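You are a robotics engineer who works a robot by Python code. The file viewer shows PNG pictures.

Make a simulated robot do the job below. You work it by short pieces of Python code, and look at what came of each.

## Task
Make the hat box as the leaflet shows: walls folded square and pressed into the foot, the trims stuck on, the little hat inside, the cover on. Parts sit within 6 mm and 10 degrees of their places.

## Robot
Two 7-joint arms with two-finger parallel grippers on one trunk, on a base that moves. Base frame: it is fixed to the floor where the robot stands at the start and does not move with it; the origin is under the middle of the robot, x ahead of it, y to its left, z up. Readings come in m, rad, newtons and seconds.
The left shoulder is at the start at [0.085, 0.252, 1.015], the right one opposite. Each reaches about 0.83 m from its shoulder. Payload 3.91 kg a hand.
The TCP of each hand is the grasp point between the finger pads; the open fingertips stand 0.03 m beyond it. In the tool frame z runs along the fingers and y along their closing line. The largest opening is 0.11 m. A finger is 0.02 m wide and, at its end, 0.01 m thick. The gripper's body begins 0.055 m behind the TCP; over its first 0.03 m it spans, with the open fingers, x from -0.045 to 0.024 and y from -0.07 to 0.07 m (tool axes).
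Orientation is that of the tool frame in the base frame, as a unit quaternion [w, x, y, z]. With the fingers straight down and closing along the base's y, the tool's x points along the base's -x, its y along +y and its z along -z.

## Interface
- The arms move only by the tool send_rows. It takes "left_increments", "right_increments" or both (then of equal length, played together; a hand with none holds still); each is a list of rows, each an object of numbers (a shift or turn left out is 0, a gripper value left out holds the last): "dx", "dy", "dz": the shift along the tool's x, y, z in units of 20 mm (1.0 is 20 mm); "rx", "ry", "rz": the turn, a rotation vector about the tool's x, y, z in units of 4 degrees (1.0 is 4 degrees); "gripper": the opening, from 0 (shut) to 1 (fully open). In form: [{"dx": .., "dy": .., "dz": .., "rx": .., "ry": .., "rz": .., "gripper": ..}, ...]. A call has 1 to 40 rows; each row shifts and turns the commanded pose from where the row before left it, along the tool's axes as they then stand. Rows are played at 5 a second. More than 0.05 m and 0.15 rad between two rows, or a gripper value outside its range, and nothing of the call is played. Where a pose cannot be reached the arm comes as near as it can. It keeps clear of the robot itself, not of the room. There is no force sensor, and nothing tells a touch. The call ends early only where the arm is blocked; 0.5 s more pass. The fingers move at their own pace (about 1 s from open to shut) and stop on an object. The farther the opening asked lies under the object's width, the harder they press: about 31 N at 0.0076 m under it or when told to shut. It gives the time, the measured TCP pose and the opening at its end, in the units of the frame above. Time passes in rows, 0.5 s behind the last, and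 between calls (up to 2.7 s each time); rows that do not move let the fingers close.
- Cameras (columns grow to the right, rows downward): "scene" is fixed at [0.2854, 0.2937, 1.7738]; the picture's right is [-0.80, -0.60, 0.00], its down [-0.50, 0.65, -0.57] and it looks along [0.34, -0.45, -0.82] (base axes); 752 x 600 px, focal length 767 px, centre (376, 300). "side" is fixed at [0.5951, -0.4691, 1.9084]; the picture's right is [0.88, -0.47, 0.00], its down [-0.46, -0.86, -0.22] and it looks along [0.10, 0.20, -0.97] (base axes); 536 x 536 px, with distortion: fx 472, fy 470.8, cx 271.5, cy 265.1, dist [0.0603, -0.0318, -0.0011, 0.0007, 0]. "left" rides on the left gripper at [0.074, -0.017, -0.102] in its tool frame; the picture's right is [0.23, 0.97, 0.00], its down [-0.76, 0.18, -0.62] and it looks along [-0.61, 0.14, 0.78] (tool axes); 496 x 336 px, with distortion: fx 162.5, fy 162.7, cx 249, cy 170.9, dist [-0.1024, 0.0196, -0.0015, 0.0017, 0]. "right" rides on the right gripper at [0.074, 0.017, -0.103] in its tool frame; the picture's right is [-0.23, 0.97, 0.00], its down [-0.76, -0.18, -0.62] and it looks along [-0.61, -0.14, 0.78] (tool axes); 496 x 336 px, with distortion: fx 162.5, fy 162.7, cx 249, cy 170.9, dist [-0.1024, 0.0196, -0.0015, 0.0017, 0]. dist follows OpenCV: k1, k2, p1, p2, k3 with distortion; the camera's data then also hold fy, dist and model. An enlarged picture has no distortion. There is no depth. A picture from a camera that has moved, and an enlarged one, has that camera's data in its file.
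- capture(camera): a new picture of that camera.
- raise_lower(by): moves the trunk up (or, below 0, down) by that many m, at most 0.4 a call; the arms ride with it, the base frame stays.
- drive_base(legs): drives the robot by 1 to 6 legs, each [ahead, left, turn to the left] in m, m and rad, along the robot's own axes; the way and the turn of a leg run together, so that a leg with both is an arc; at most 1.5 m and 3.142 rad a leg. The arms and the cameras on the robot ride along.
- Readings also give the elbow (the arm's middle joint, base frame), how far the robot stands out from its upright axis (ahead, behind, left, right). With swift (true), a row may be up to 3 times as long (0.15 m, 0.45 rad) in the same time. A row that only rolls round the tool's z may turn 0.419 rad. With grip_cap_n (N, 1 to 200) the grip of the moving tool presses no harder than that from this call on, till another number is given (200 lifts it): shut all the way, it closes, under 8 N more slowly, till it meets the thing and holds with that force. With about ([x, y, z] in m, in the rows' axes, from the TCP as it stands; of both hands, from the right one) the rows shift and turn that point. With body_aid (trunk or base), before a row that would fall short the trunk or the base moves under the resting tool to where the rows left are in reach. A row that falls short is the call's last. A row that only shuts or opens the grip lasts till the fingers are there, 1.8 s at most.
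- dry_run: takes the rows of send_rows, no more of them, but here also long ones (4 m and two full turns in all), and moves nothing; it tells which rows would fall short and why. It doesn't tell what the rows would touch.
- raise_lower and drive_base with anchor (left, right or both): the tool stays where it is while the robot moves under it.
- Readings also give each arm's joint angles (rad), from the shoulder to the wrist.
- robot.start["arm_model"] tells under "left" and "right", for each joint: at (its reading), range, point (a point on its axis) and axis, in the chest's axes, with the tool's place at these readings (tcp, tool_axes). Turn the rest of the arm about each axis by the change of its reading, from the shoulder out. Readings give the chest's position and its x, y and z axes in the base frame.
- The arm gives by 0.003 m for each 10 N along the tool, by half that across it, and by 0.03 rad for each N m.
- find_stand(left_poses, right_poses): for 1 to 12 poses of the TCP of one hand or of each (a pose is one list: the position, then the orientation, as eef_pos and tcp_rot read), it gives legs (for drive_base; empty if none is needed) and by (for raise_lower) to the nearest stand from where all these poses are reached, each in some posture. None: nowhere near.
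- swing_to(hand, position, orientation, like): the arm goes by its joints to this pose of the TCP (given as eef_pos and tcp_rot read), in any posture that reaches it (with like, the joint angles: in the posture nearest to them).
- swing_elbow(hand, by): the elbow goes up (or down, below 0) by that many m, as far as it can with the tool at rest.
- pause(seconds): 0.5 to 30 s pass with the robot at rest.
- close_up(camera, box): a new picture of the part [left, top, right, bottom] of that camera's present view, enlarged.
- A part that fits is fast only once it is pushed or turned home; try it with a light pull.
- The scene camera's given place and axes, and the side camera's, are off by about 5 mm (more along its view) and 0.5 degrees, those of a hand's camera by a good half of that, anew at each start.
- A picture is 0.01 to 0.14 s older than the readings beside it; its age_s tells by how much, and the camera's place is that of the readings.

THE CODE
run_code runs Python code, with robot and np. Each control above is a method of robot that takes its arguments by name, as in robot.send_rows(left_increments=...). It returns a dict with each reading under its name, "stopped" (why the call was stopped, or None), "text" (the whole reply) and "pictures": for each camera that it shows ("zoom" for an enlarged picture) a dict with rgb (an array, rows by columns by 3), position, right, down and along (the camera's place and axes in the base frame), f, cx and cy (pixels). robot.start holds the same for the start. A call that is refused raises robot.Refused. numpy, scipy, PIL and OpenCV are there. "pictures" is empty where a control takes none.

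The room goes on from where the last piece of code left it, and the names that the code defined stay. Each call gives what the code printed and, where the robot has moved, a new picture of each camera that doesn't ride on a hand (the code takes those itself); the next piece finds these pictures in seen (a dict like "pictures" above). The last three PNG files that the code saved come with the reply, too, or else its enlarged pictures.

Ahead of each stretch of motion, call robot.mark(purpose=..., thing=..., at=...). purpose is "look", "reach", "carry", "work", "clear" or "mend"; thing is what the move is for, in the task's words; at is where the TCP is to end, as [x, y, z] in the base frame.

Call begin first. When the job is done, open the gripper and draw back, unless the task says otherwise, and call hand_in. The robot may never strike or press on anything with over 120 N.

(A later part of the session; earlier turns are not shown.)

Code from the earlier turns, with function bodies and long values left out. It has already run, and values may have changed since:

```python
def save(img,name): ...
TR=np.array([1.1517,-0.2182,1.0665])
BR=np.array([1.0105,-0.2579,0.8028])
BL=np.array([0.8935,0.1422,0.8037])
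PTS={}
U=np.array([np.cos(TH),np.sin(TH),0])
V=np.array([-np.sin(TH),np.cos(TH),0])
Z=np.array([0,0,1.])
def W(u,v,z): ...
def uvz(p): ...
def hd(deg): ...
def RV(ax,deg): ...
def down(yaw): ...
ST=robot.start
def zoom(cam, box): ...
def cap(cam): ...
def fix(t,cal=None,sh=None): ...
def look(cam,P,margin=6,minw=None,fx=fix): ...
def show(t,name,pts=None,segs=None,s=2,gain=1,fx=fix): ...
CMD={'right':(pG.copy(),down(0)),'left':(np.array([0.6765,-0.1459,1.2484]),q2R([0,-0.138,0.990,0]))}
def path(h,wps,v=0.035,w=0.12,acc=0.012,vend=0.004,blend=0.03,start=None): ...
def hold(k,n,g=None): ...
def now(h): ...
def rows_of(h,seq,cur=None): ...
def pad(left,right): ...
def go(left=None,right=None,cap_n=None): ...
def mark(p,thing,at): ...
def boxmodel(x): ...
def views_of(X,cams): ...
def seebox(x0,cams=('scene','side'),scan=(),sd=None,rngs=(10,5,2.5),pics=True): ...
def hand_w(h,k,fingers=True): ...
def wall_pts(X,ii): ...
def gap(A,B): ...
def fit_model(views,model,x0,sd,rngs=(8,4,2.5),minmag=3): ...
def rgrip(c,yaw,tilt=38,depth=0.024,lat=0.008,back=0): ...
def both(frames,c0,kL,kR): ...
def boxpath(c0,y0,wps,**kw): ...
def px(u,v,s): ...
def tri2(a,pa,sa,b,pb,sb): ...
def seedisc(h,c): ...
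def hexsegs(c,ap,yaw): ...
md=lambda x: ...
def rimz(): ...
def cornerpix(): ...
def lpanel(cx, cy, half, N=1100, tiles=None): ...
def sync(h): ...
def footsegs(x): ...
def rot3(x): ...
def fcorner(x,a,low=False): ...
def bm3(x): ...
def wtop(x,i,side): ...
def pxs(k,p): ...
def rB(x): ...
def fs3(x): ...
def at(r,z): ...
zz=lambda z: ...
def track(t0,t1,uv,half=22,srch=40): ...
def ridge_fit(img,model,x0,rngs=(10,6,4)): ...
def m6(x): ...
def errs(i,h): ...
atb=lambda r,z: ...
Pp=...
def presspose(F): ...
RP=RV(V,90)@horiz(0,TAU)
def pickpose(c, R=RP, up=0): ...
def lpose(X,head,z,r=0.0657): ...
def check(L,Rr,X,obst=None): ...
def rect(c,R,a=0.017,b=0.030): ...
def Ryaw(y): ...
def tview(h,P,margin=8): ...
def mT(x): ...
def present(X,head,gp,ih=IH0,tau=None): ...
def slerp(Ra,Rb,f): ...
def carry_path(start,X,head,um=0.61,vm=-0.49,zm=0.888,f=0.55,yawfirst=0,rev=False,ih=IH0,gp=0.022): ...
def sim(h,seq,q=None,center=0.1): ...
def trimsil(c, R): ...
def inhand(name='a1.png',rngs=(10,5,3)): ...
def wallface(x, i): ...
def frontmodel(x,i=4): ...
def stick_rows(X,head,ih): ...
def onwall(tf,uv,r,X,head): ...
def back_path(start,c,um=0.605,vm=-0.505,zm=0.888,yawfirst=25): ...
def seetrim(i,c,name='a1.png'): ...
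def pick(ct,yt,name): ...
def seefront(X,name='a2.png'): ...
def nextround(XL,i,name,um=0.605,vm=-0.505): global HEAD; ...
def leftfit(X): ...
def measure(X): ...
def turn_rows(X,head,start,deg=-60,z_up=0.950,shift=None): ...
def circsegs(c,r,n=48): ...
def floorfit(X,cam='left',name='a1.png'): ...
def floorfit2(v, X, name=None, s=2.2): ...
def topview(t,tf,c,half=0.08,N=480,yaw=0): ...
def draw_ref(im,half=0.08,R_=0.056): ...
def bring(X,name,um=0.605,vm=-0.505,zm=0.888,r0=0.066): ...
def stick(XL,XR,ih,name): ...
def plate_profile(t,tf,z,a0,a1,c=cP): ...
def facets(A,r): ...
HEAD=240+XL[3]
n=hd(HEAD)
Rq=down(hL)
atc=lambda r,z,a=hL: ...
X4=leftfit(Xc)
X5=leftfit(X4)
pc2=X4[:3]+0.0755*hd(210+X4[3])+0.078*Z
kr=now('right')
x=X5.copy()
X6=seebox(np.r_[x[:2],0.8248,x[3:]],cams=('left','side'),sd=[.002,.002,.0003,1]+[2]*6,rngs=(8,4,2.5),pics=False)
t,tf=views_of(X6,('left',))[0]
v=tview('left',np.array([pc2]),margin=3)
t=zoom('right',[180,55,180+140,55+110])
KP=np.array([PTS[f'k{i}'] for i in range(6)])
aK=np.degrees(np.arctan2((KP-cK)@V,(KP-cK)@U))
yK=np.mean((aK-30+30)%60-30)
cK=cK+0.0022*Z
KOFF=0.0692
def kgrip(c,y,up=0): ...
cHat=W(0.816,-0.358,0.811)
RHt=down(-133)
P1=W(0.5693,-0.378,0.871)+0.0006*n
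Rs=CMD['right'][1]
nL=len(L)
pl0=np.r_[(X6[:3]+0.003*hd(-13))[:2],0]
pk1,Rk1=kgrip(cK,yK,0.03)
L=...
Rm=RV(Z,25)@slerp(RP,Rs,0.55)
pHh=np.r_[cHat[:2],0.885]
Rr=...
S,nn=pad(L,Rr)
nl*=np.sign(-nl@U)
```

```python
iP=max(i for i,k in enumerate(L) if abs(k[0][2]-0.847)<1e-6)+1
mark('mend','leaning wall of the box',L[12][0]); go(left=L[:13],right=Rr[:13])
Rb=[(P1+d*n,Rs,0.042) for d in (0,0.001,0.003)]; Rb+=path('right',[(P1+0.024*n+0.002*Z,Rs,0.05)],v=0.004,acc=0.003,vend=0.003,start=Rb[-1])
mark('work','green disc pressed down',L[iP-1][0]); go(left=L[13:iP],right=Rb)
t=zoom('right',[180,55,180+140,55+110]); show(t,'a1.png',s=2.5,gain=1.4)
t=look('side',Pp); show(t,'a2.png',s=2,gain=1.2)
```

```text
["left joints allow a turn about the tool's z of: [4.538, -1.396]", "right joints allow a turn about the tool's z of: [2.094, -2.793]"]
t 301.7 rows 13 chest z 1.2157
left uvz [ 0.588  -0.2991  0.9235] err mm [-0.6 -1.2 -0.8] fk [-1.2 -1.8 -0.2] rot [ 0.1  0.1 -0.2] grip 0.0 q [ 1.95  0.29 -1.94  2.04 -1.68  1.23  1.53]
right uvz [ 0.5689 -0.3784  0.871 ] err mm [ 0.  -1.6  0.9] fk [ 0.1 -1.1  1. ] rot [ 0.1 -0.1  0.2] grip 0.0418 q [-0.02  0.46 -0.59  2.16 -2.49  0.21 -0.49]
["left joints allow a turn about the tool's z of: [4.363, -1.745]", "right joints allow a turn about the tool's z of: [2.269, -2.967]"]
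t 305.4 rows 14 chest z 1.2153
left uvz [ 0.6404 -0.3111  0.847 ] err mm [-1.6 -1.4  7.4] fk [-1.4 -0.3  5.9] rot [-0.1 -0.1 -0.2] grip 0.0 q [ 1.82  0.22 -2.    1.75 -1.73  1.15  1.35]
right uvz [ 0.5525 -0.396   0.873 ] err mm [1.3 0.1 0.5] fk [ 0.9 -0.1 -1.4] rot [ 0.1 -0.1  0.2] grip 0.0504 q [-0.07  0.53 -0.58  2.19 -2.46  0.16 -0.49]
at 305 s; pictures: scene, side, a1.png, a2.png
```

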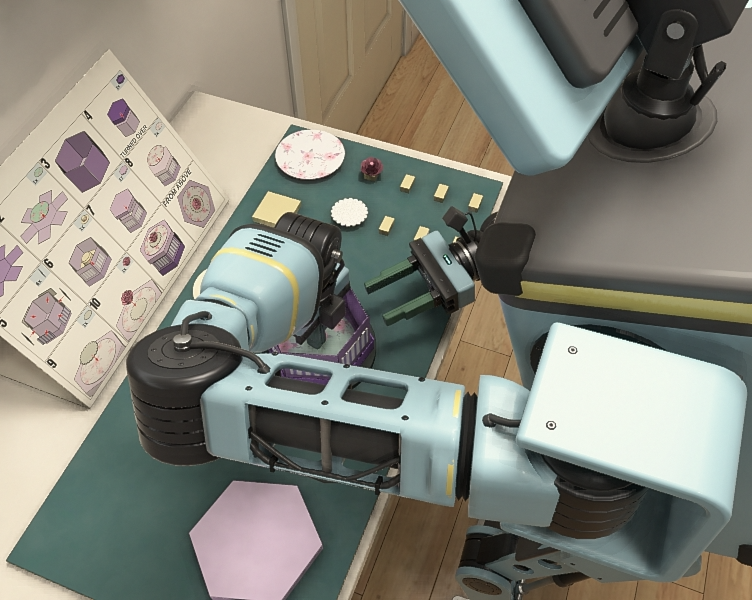

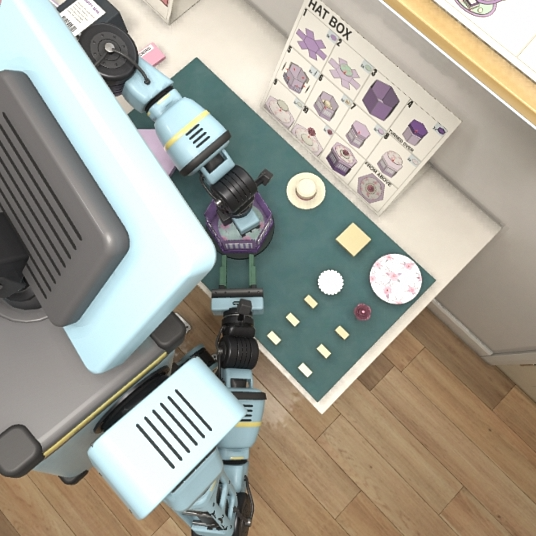

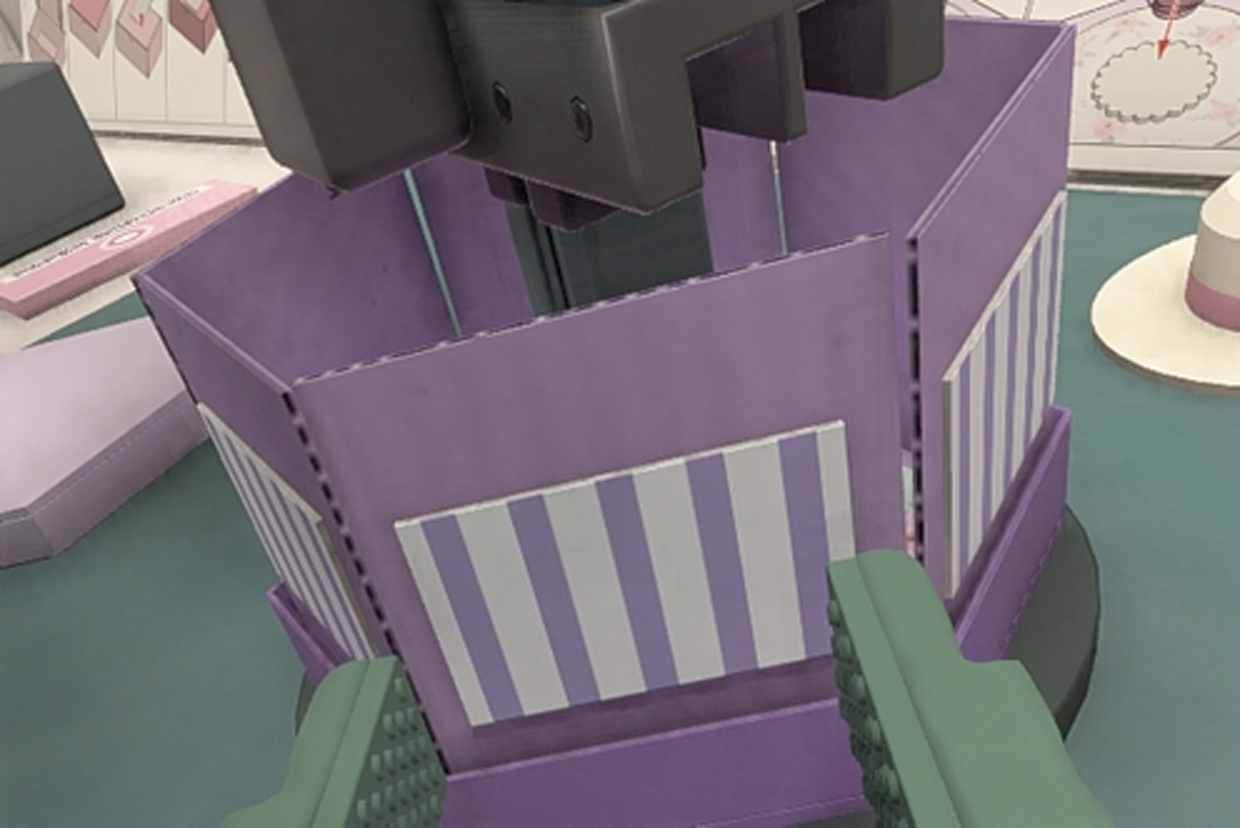

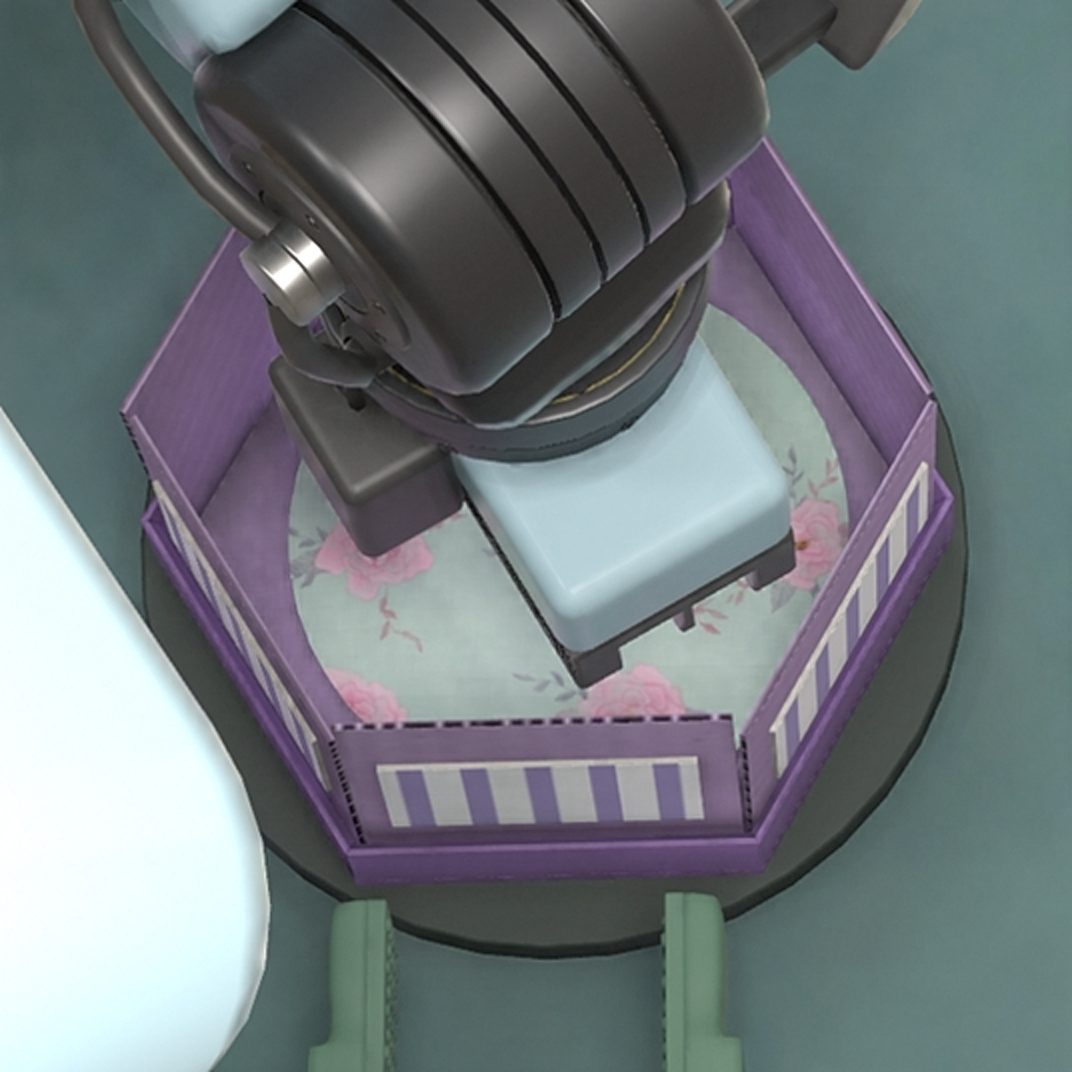

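```python
x=X6.copy(); x[2]=0.8228; x[7]=91.5; x[8]=93.5; X7=seebox(x,cams=('side','scene','right'),sd=[.002,.002,.0005,1]+[2]*6,rngs=(8,4,2.5),pics=False)
L=[(pl0+z*Z,Rq,0.0) for z in (0.8445,0.843,0.843,0.848,0.854)]
L+=path('left',[(pl0+0.962*Z,Rq,0.0),(W(0.60,-0.17,0.962),down(140),0.05),(pk1+0.03*Z,Rk1,0.11),(pk1,Rk1,0.11)],v=0.03,w=0.12,acc=0.012,blend=0.015,start=L[-1])
k0=now('right')
Rr=path('right',[(k0[0]+0.02*n+0.005*Z+0.008*hd(HEAD+90),slerp(Rm,Rs,0.85),0.05),(W(0.605,-0.505,0.892),Rm,0.06),(W(0.745,-0.475,0.90),slerp(Rm,RHt,0.8),0.07),(pHh+0.006*Z,RHt,0.07),(pHh,RHt,0.07)],v=0.024,w=0.095,acc=0.006,blend=0.018)
o=check(L,Rr,X7); S,nn=pad(L,Rr); r=robot.dry_run(**{h+'_increments':rows_of(h,s) for h,s in S.items()}); print(nn,r['text'][:200])
assert o[:,0].min()>=25 and 'every row' in r['text']
mark('reach','little hat (right hand) and cover (left hand)',pHh); go(left=L,right=Rr)
t=cap('right'); show(t,'a1.png',s=2.5); t=cap('left'); show(t,'a2.png',s=2.5); t=look('scene',Pp); show(t,'a3.png',s=1.5,gain=1.2)
```

```text
('side', 'scene', 'right') box [ 0.6363 -0.3117  0.8231] yaw -12.5 walls [90.5 88.2 89.2 91.2 92.5 90.2] n=612 inl=0.49 med=0.73
hands [36, 40, 47, 57, 60, 66, 78, 100, 125, 135, 148, 157, 174, 200, 219, 228, 237, 243, 253, 266, 279, 294, 299, 296, 296]
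L-wall [1, 2, 2, 1, 6, 13, 28, 44, 46, 55, 36, 29, 29, 37, 59, 83, 110, 138, 156, 168, 183, 202, 208, 203, 201]
R-wall [26, 32, 38, 44, 50, 55, 59, 63, 69, 75, 70, 65, 66, 68, 69, 71, 65, 57, 52, 53, 59, 63, 66, 68, 67]
R over trims [15, 17, 22, 28, 35, 35, 35, 34, 34, 34, 34, 35, 37, 38, 41, 43, 44, 42, 41, 40, 40, 39, 38, 36, 32]
25 every row is in reach
["left joints allow a turn about the tool's z of: [2.618, -3.316]", "right joints allow a turn about the tool's z of: [3.142, -2.967]"]
t 311.0 rows 25 chest z 1.2164
left uvz [0.5763 0.0425 0.8729] err mm [0.2 0.4 1.3] fk [-0.1 -1.1  0.7] rot [0.2 0.1 0. ] grip 0.1101 q [ 1.95  1.35 -2.16  2.18 -1.88  1.14 -0.39]
right uvz [ 0.816 -0.358  0.885] err mm [ 2.  -0.2 -1.6] fk [ 2.2 -3.4 -1.1] rot [ 0.1 -0.4  0.3] grip 0.0697 q [ 1.36 -0.01 -0.98  0.96 -2.34  1.68 -0.07]
at 311 s; pictures: scene, side, a1.png, a2.png, a3.png
```

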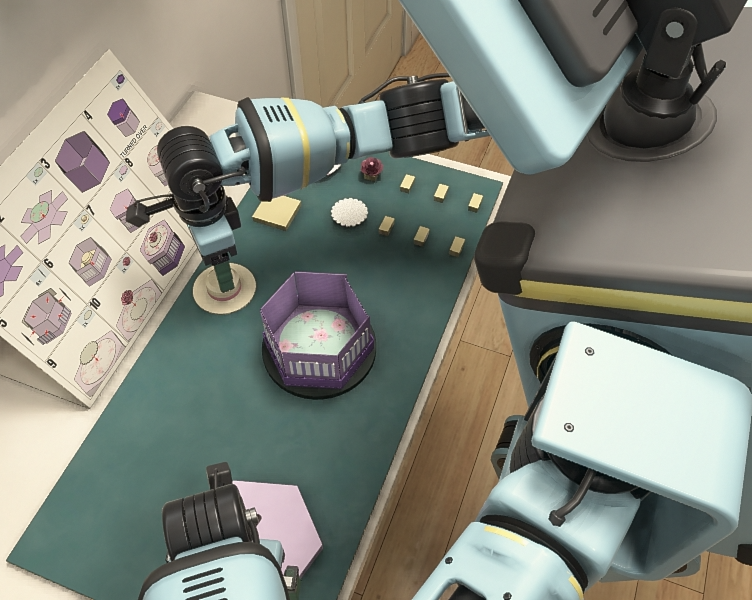

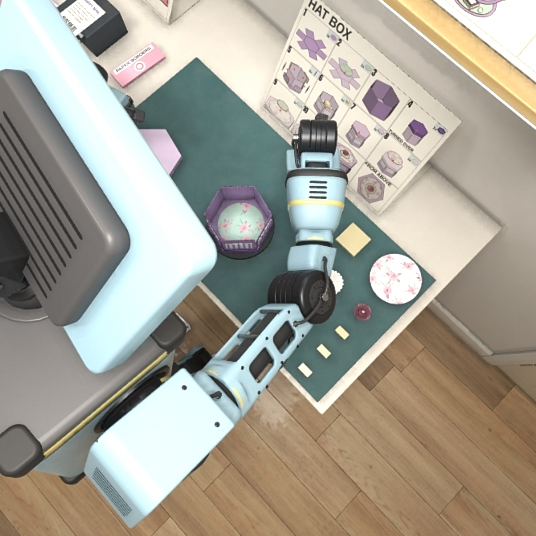

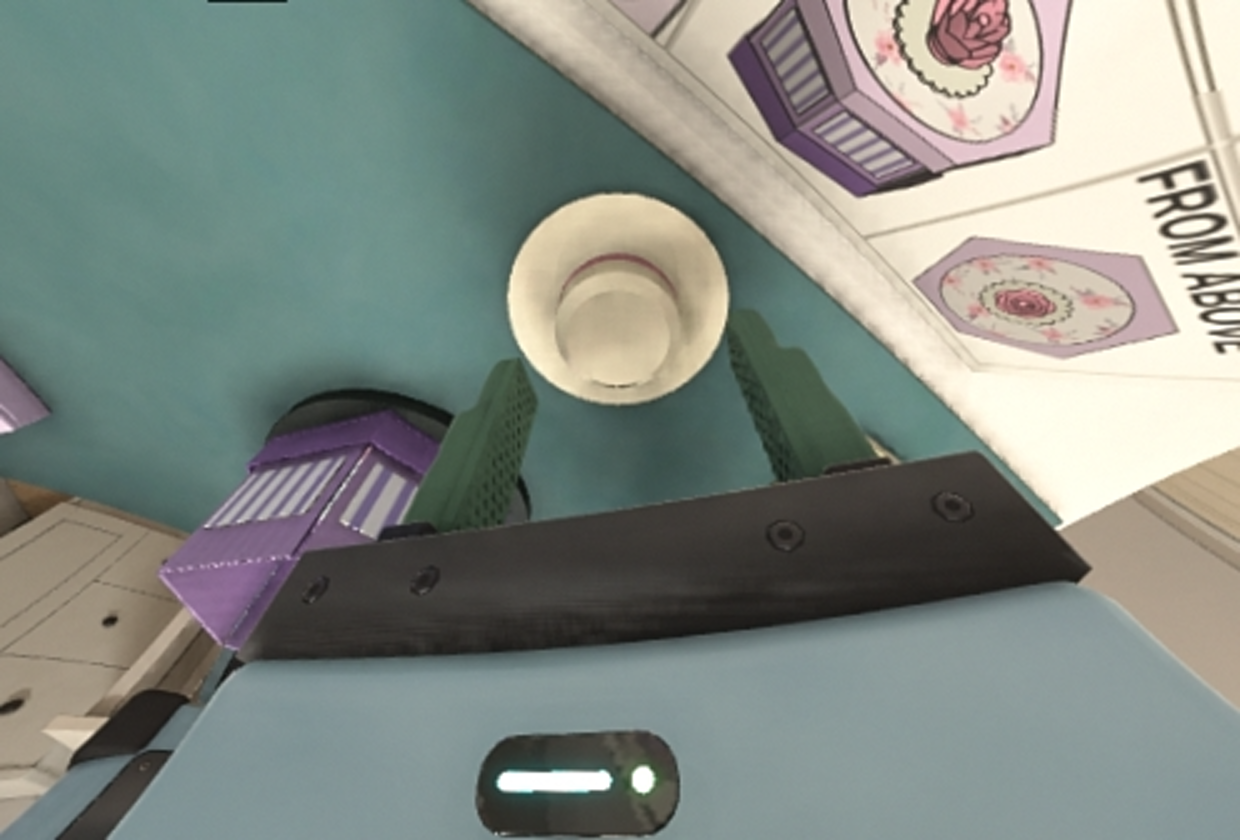

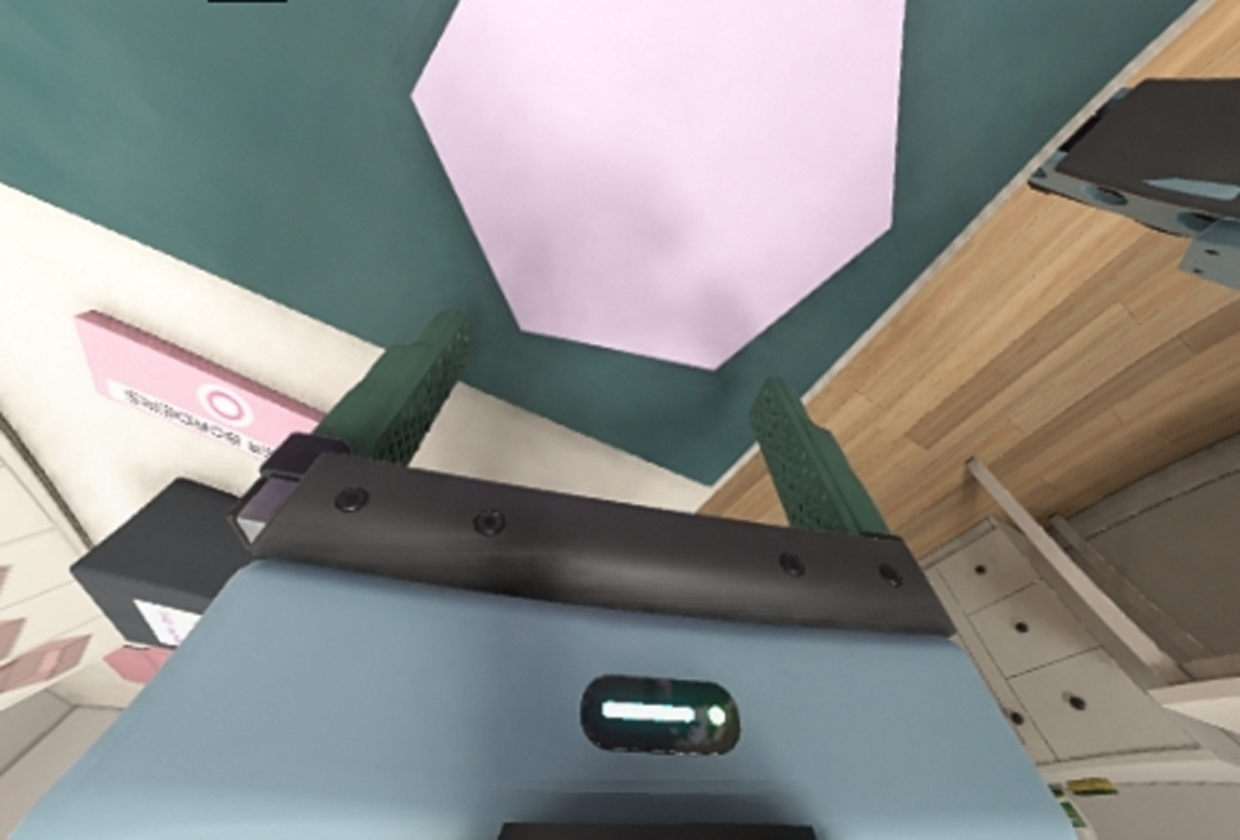

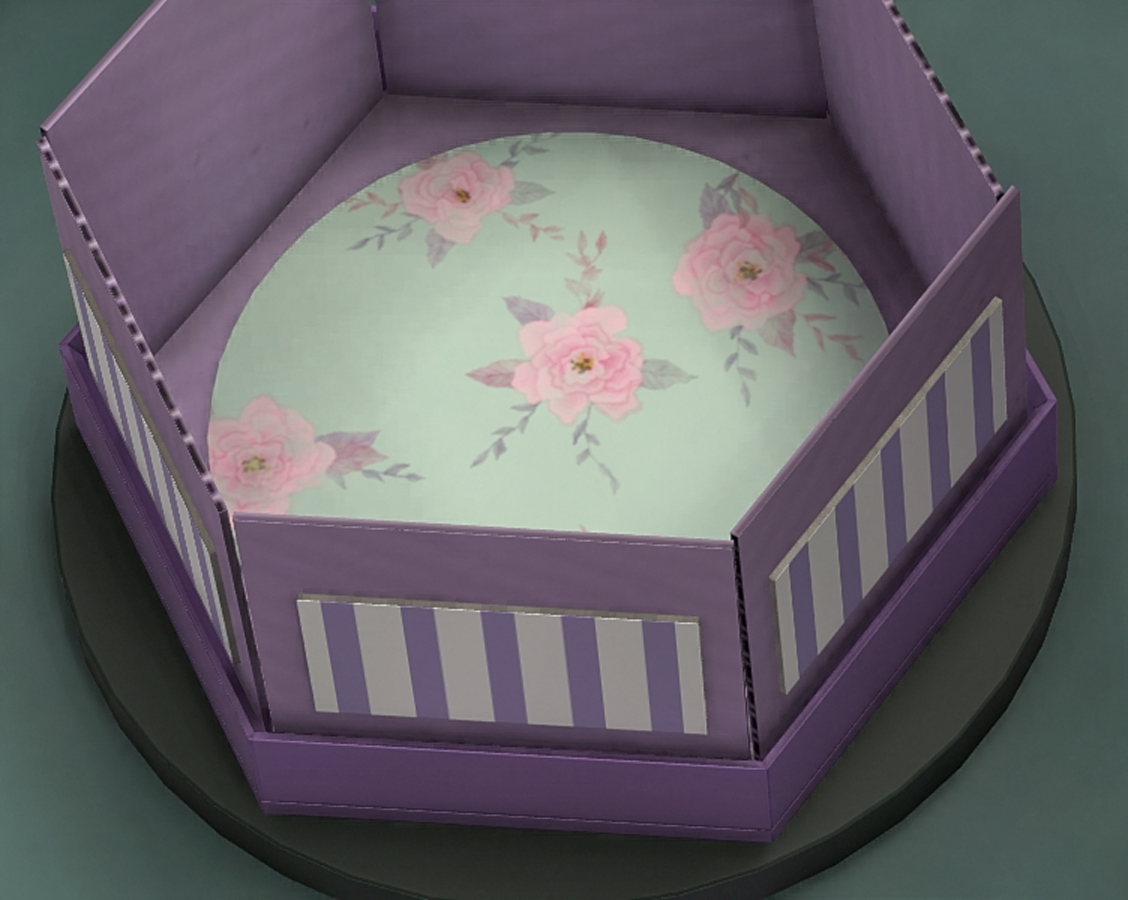

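```python
Pp2=[X7[:3]+d for d in (0.085*U,-0.085*U,0.085*V,-0.085*V,0.085*Z+0.075*hd(287),0.085*Z+0.075*hd(320),0.085*Z+0.075*hd(45))]
tsc=look('scene',Pp2); tsd=look('side',Pp2); VV=[(tsc,fix(tsc)),(tsd,fix(tsd))]
def seg_face(c,ap,a,f0=-1,f1=1): h=ap*np.tan(np.pi/6); return np.array([c+ap*hd(a)+f0*h*hd(a+90),c+ap*hd(a)+f1*h*hd(a+90)])
def mfloor(x): return np.array([seg_face(x[:3],x[4],x[3]+60*i) for i in range(6)])
xF,q=fit_model([VV[0]+([0,5,4],),VV[1]+([0,1,2],)],mfloor,np.r_[X7[:4],0.065],[.002,.002,.002,1,.0002],rngs=(8,4,3),minmag=1.2); print('floor',uvz(xF[:3]),xF[3:].round(4),q)
def mfoot(x): return np.array([seg_face(x[:3]+dz*Z,x[4],x[3]+60*i) for dz in (0,x[5]) for i in range(6)])
xT,q=fit_model([VV[0]+([1,2,3,8,9],),VV[1]+([3,4,5,10],)],mfoot,np.r_[X7[:2],0.8185,X7[3],0.0694,0.0243],[.002,.002,.002,1,.0005,.001],rngs=(8,4,2.5),minmag=1.2); print('foot bottom',uvz(xT[:3]),xT[3:].round(4),q)
mdisc=lambda x:circsegs(np.r_[x[:2],x[2]],x[3]*1.0029,24)
xD,q=fit_model(VV,mdisc,np.r_[xF[:2],xF[2]+0.001,0.056],[.004,.004,.001,.0005],rngs=(16,8,4,3)); print('disc',uvz(xD[:3]),xD[3].round(4),'off',(uvz(xD[:3]-xF[:3])*1000).round(1),q)
for k,nm,s_ in ((0,'a1.png',1.6),(1,'a2.png',2.2)): show(VV[k][0],nm,segs=list(mfloor(xF))+list(mfoot(xT))+list(mdisc(xD)),s=s_,gain=1.3)
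```

```text
floor [ 0.6357 -0.3124  0.8226] [-12.7819   0.0646] n=179 inl=0.88 med=0.19
foot bottom [ 0.6367 -0.3124  0.8165] [-12.6704   0.0686   0.0244] n=301 inl=0.85 med=0.30
disc [ 0.6381 -0.3141  0.8239] 0.0562 off [ 2.4 -1.6  1.3] n=206 inl=0.71 med=0.45
at 311 s; pictures: a1.png, a2.png
```

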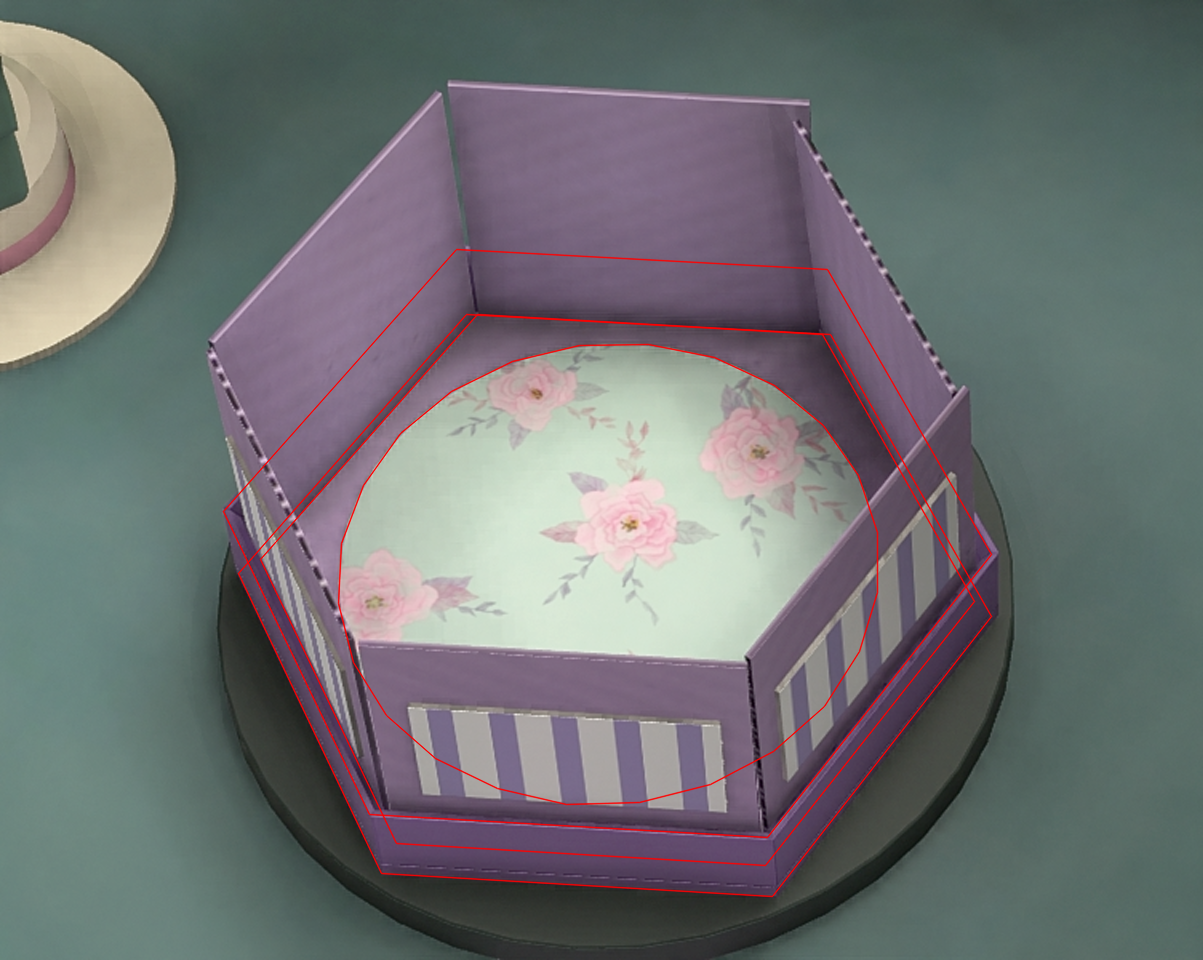

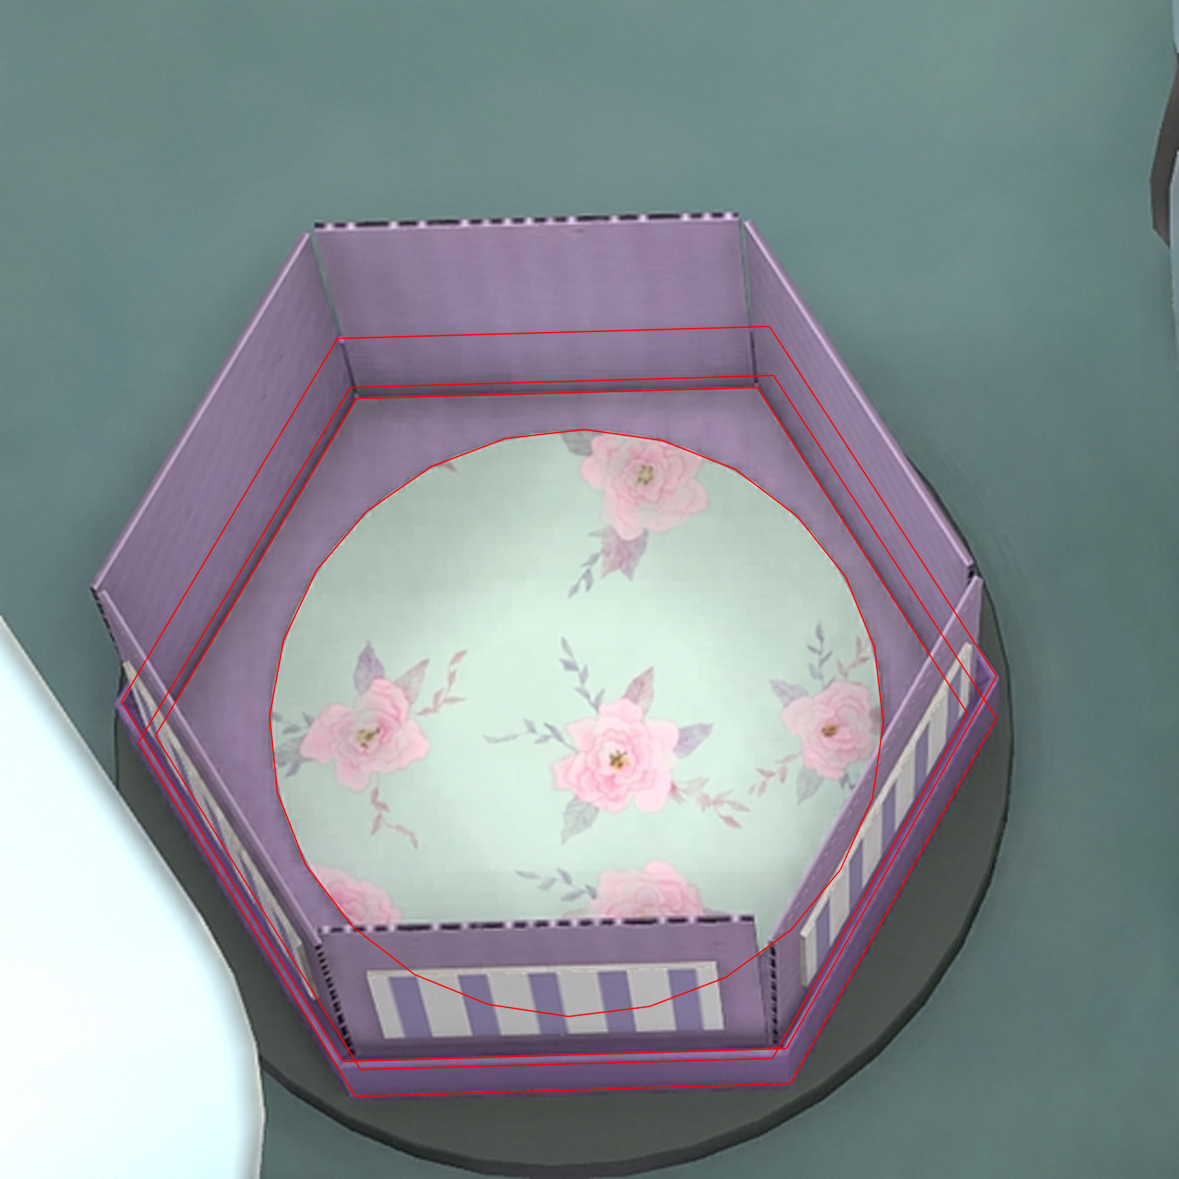

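```python
v=tview('right',circsegs(cHat,0.05).reshape(-1,3),margin=8)
mh_=lambda x:np.vstack([circsegs(x[:3],x[3]*1.0029,24),circsegs(x[:3]+x[5]*Z,x[4]*1.0029,24)])
xH,q=fit_model([v+(list(range(24)),)],mh_,np.r_[cHat,0.048,0.0195,0.027],[.004,.004,.0007,.001,.001,.001],rngs=(16,8,4,2.5)); print('hat',uvz(xH[:3]),xH[3:].round(4),q)
show(v[0],'a1.png',segs=list(mh_(xH))+list(circsegs(xH[:3]+0.006*Z,0.0255)),fx=lambda _:v[1],s=2)
mk=lambda x:hexsegs(x[:3],0.072,x[3])
v=tview('left',mk(np.r_[cK,yK]).reshape(-1,3)[:8],margin=8)
xK,q=fit_model([v],mk,np.r_[cK,yK],[.004,.004,.002,1],rngs=(16,8,4,2.5)); print('cover',uvz(xK[:3]),xK[3].round(2),q)
show(v[0],'a2.png',segs=list(mk(xK)),fx=lambda _:v[1],s=2)
```

```text
hat [ 0.8127 -0.3561  0.8111] [0.0482 0.0195 0.027 ] n=126 inl=0.90 med=0.27
cover [ 0.5948 -0.0239  0.8234] -13.9 n=99 inl=1.00 med=0.04
at 311 s; pictures: a1.png, a2.png
```

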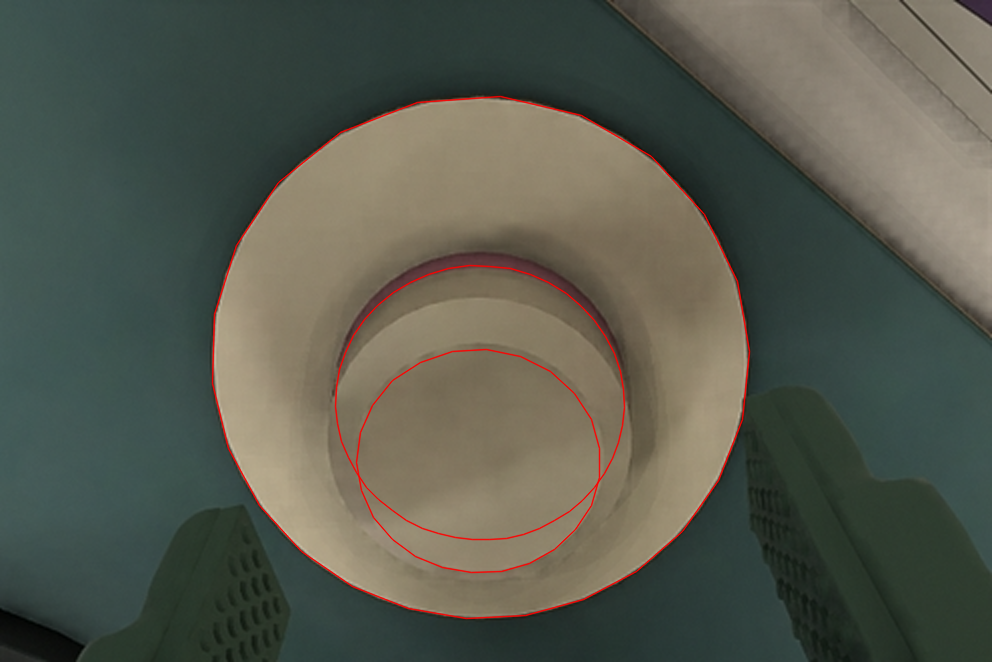

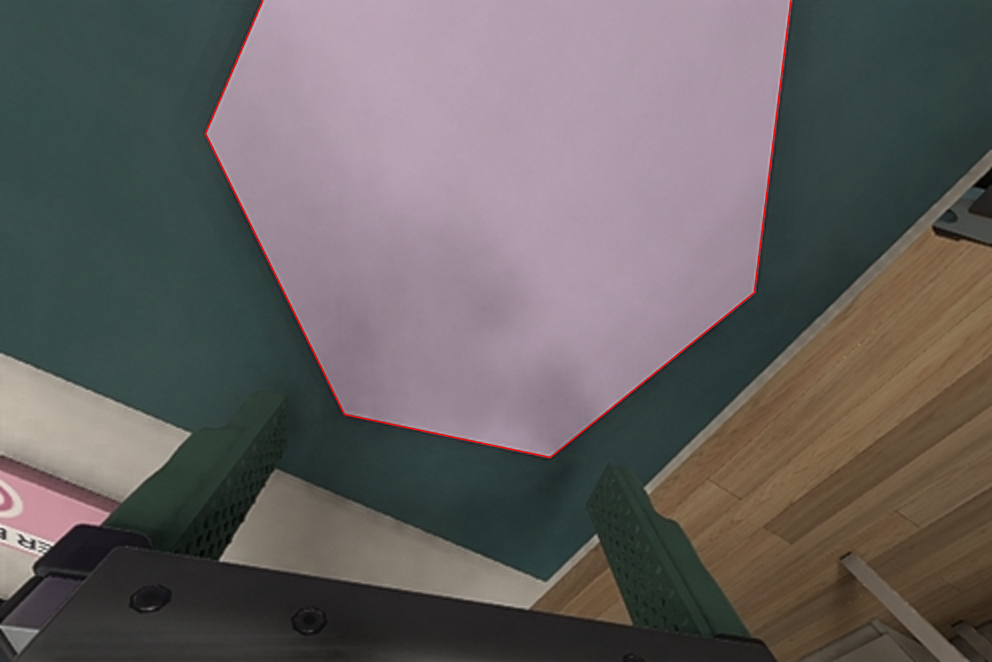

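```python
pHg=np.r_[xH[:2],xH[2]+0.004+0.03]; pkg,Rkg=kgrip(xK[:3],xK[3])
Rr=path('right',[(pHg+0.018*Z,RHt,0.066),(pHg,RHt,0.062)],v=0.014,acc=0.008,vend=0.003,blend=0.005)
L=path('left',[(pkg,Rkg,0.11)],v=0.010,acc=0.006,vend=0.003)
S,nn=pad(L,Rr); L,Rr=S['left'],S['right']
Rr+=hold(Rr[-1],4,0.040); L+=[(pkg,Rkg,0.104),(pkg,Rkg,0.099)]+hold((pkg,Rkg,0.088),2)
mark('reach','little hat (right hand) and cover (left hand)',pHg); go(left=L,right=Rr,cap_n=22)
assert 0.044<ST['right_grip_width']<0.056 and 0.092<ST['left_grip_width']<0.104
cBx=np.r_[xF[:2],0.8236]; pOver=np.r_[(cBx+W(-0.002,0.001,0))[:2],pHg[2]+0.118]
Rr=path('right',[(pHg+0.10*Z,RHt,0.040),(0.5*(pHg+pOver)*[1,1,0]+Z*(pOver[2]+0.008),RHt,0.040),(pOver,RHt,0.040)],v=0.03,acc=0.009,blend=0.025)
L=path('left',[(pkg+0.025*Z,Rkg,0.088)],v=0.005,acc=0.003,vend=0.003)
hatpts=lambda k:np.array([k[0]+np.array([0,0,-0.037])+0.0485*hd(a) for a in range(0,360,10)])
print([gap(hatpts(k),wall_pts(X7,range(6))) for k in Rr]); assert min(gap(hatpts(k),wall_pts(X7,range(6))) for k in Rr)>14
mark('carry','little hat',pOver); go(left=L,right=Rr)
t=cap('right'); show(t,'a1.png',s=2.5); t=cap('left'); show(t,'a2.png',s=2.5)
```

```text
["left joints allow a turn about the tool's z of: [2.618, -3.316]", "right joints allow a turn about the tool's z of: [3.142, -2.967]"]
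t 315.0 rows 9 chest z 1.2164
left uvz [0.5756 0.0426 0.8399] err mm [-1.3  1.3  1.5] fk [-0.2 -1.1  0.4] rot [ 0.2  0.2 -0.3] grip 0.0894 q [ 1.87  1.31 -2.18  2.13 -1.94  1.06 -0.36]
right uvz [ 0.8127 -0.3561  0.8451] err mm [ 1.7 -0.7  0.1] fk [ 0.9 -2.6 -0.9] rot [-0.1 -0.   0.4] grip 0.05 q [ 1.32 -0.03 -1.01  0.89 -2.35  1.6  -0.08]
Traceback (most recent call last):
  File "code157", line 8, in <module>
    assert 0.044<ST['right_grip_width']<0.056 and 0.092<ST['left_grip_width']<0.104
           ^^^^^^^^^^^^^^^^^^^^^^^^^^^^^^^^^^^^^^^^^^^^^^^^^^^^^^^^^^^^^^^^^^^^^^^^
AssertionError
at 315 s; pictures: scene, side
```

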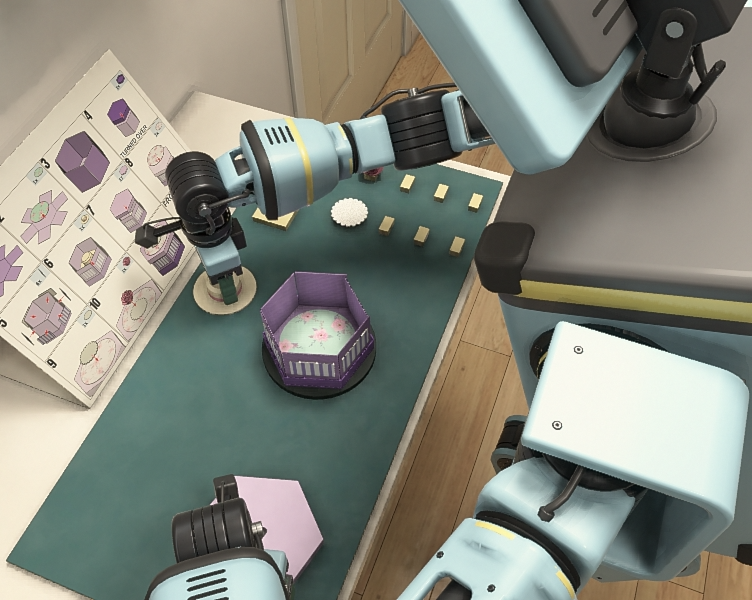

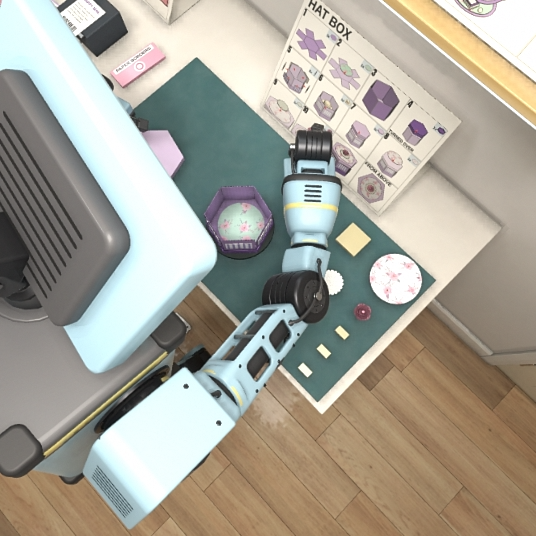

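```python
v=tview('left',mk(xK).reshape(-1,3)[:8],margin=8)
x0=xK.copy(); x0[:3]-=0.007*hd(106)
xK2,q=fit_model([v],mk,x0,[.004,.004,.002,1],rngs=(16,8,4,2.5)); print('cover',uvz(xK2[:3]),xK2[3].round(2),q,'offset',(CMD['left'][0]-xK2[:3])@hd(106))
show(v[0],'a1.png',segs=list(mk(xK2)),fx=lambda _:v[1],s=2.5)
t=zoom('left',[170,100,170+83,100+56]); a=show(t,None,s=1.5,gain=1.3); t=zoom('left',[265,120,265+83,120+56]); b=show(t,None,s=1.5,gain=1.3); save(np.hstack([a,b]),'a2.png')
```

```text
cover [ 0.5971 -0.0301  0.8239] -13.52 n=74 inl=1.00 med=0.02 offset 0.07584288734864662
at 315 s; pictures: a1.png, a2.png
```

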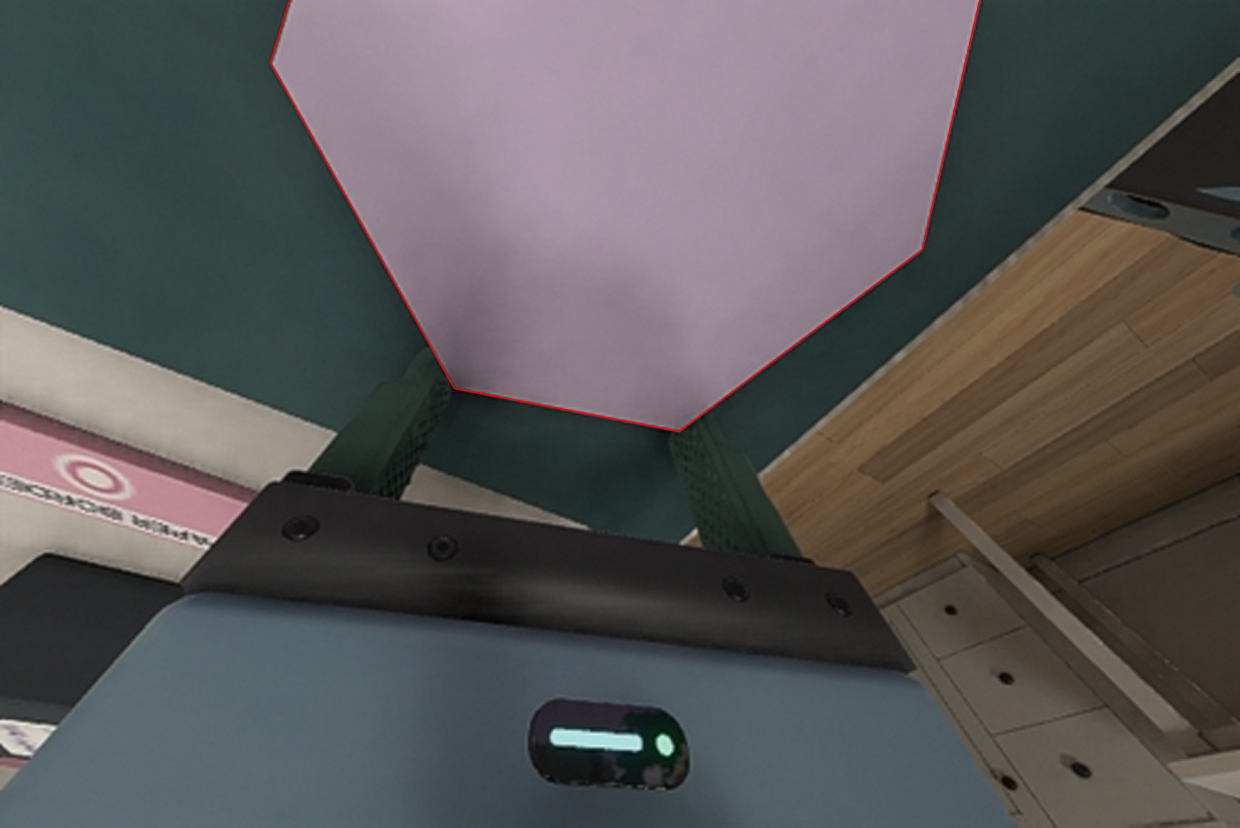

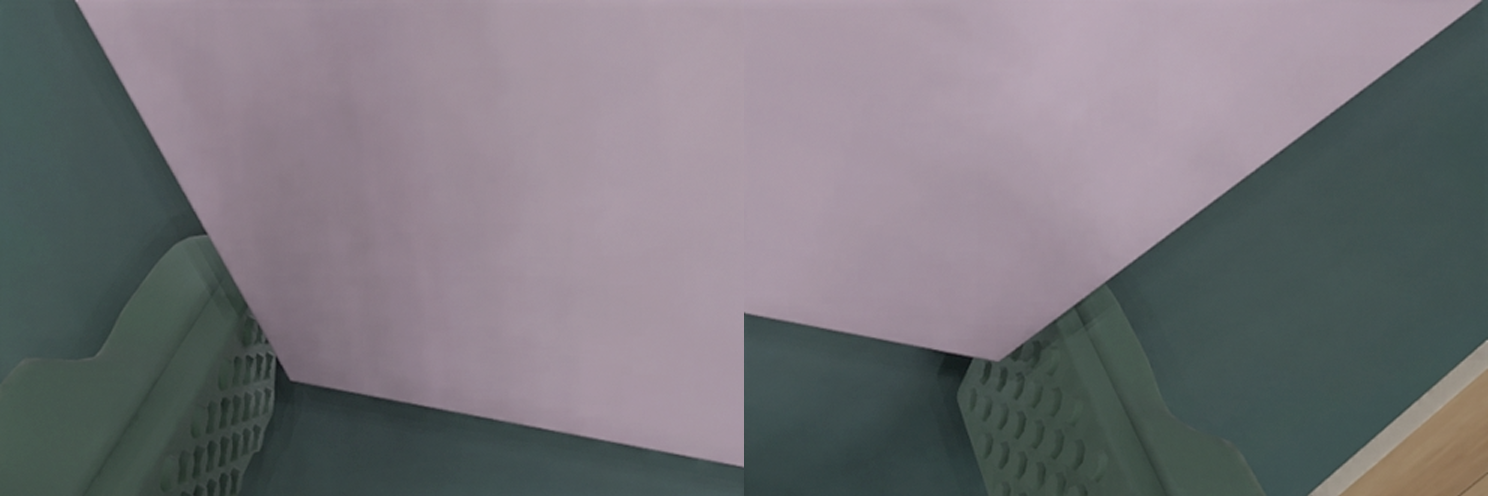

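```python
KOFF=0.0675; pkg,Rkg=kgrip(xK2[:3]-0.0004*Z,xK2[3])
cBx=np.r_[xF[:2],0.8236]; pOver=np.r_[(cBx+W(-0.001,0.001,0))[:2],pHg[2]+0.118]
Rr=path('right',[(pHg+0.105*Z,RHt,0.040),(0.5*(pHg+pOver)*[1,1,0]+Z*(pOver[2]+0.008),RHt,0.040),(pOver,RHt,0.040)],v=0.03,acc=0.009,blend=0.025)
L=hold(now('left'),3,0.108)+path('left',[(pkg,Rkg,0.108)],v=0.003,acc=0.003,vend=0.002,start=(*CMD['left'],0.108))
hatpts=lambda k:np.array([k[0]+np.array([0,0,-0.037])+0.0485*hd(a) for a in range(0,360,10)])
G=[gap(hatpts(k),wall_pts(X7,range(6))) for k in Rr]; print(G); assert min(G)>14
mark('carry','little hat',pOver); go(left=L,right=Rr)
t=cap('right'); show(t,'a1.png',s=2.5); t=look('scene',Pp2); show(t,'a2.png',s=1.5)
```

```text
[69, 68, 69, 69, 69, 56, 33, 26, 30, 28, 26, 24, 26, 26]
["left joints allow a turn about the tool's z of: [2.618, -3.316]", "right joints allow a turn about the tool's z of: [2.269, -3.665]"]
t 318.1 rows 14 chest z 1.2151
left uvz [0.578  0.0346 0.84  ] err mm [-1.1 -1.2  1. ] fk [0.1 0.  0.1] rot [ 0.4  0.1 -0.2] grip 0.1075 q [ 1.86  1.29 -2.17  2.14 -1.95  1.07 -0.32]
right uvz [ 0.6347 -0.3114  0.9631] err mm [ 1.1 -2.  -1.6] fk [ 0.9 -2.4 -1.6] rot [-0.1 -0.   0.4] grip 0.05 q [ 1.57  0.19 -1.41  1.79 -1.86  1.74  0.73]
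at 318 s; pictures: scene, side, a1.png, a2.png
```

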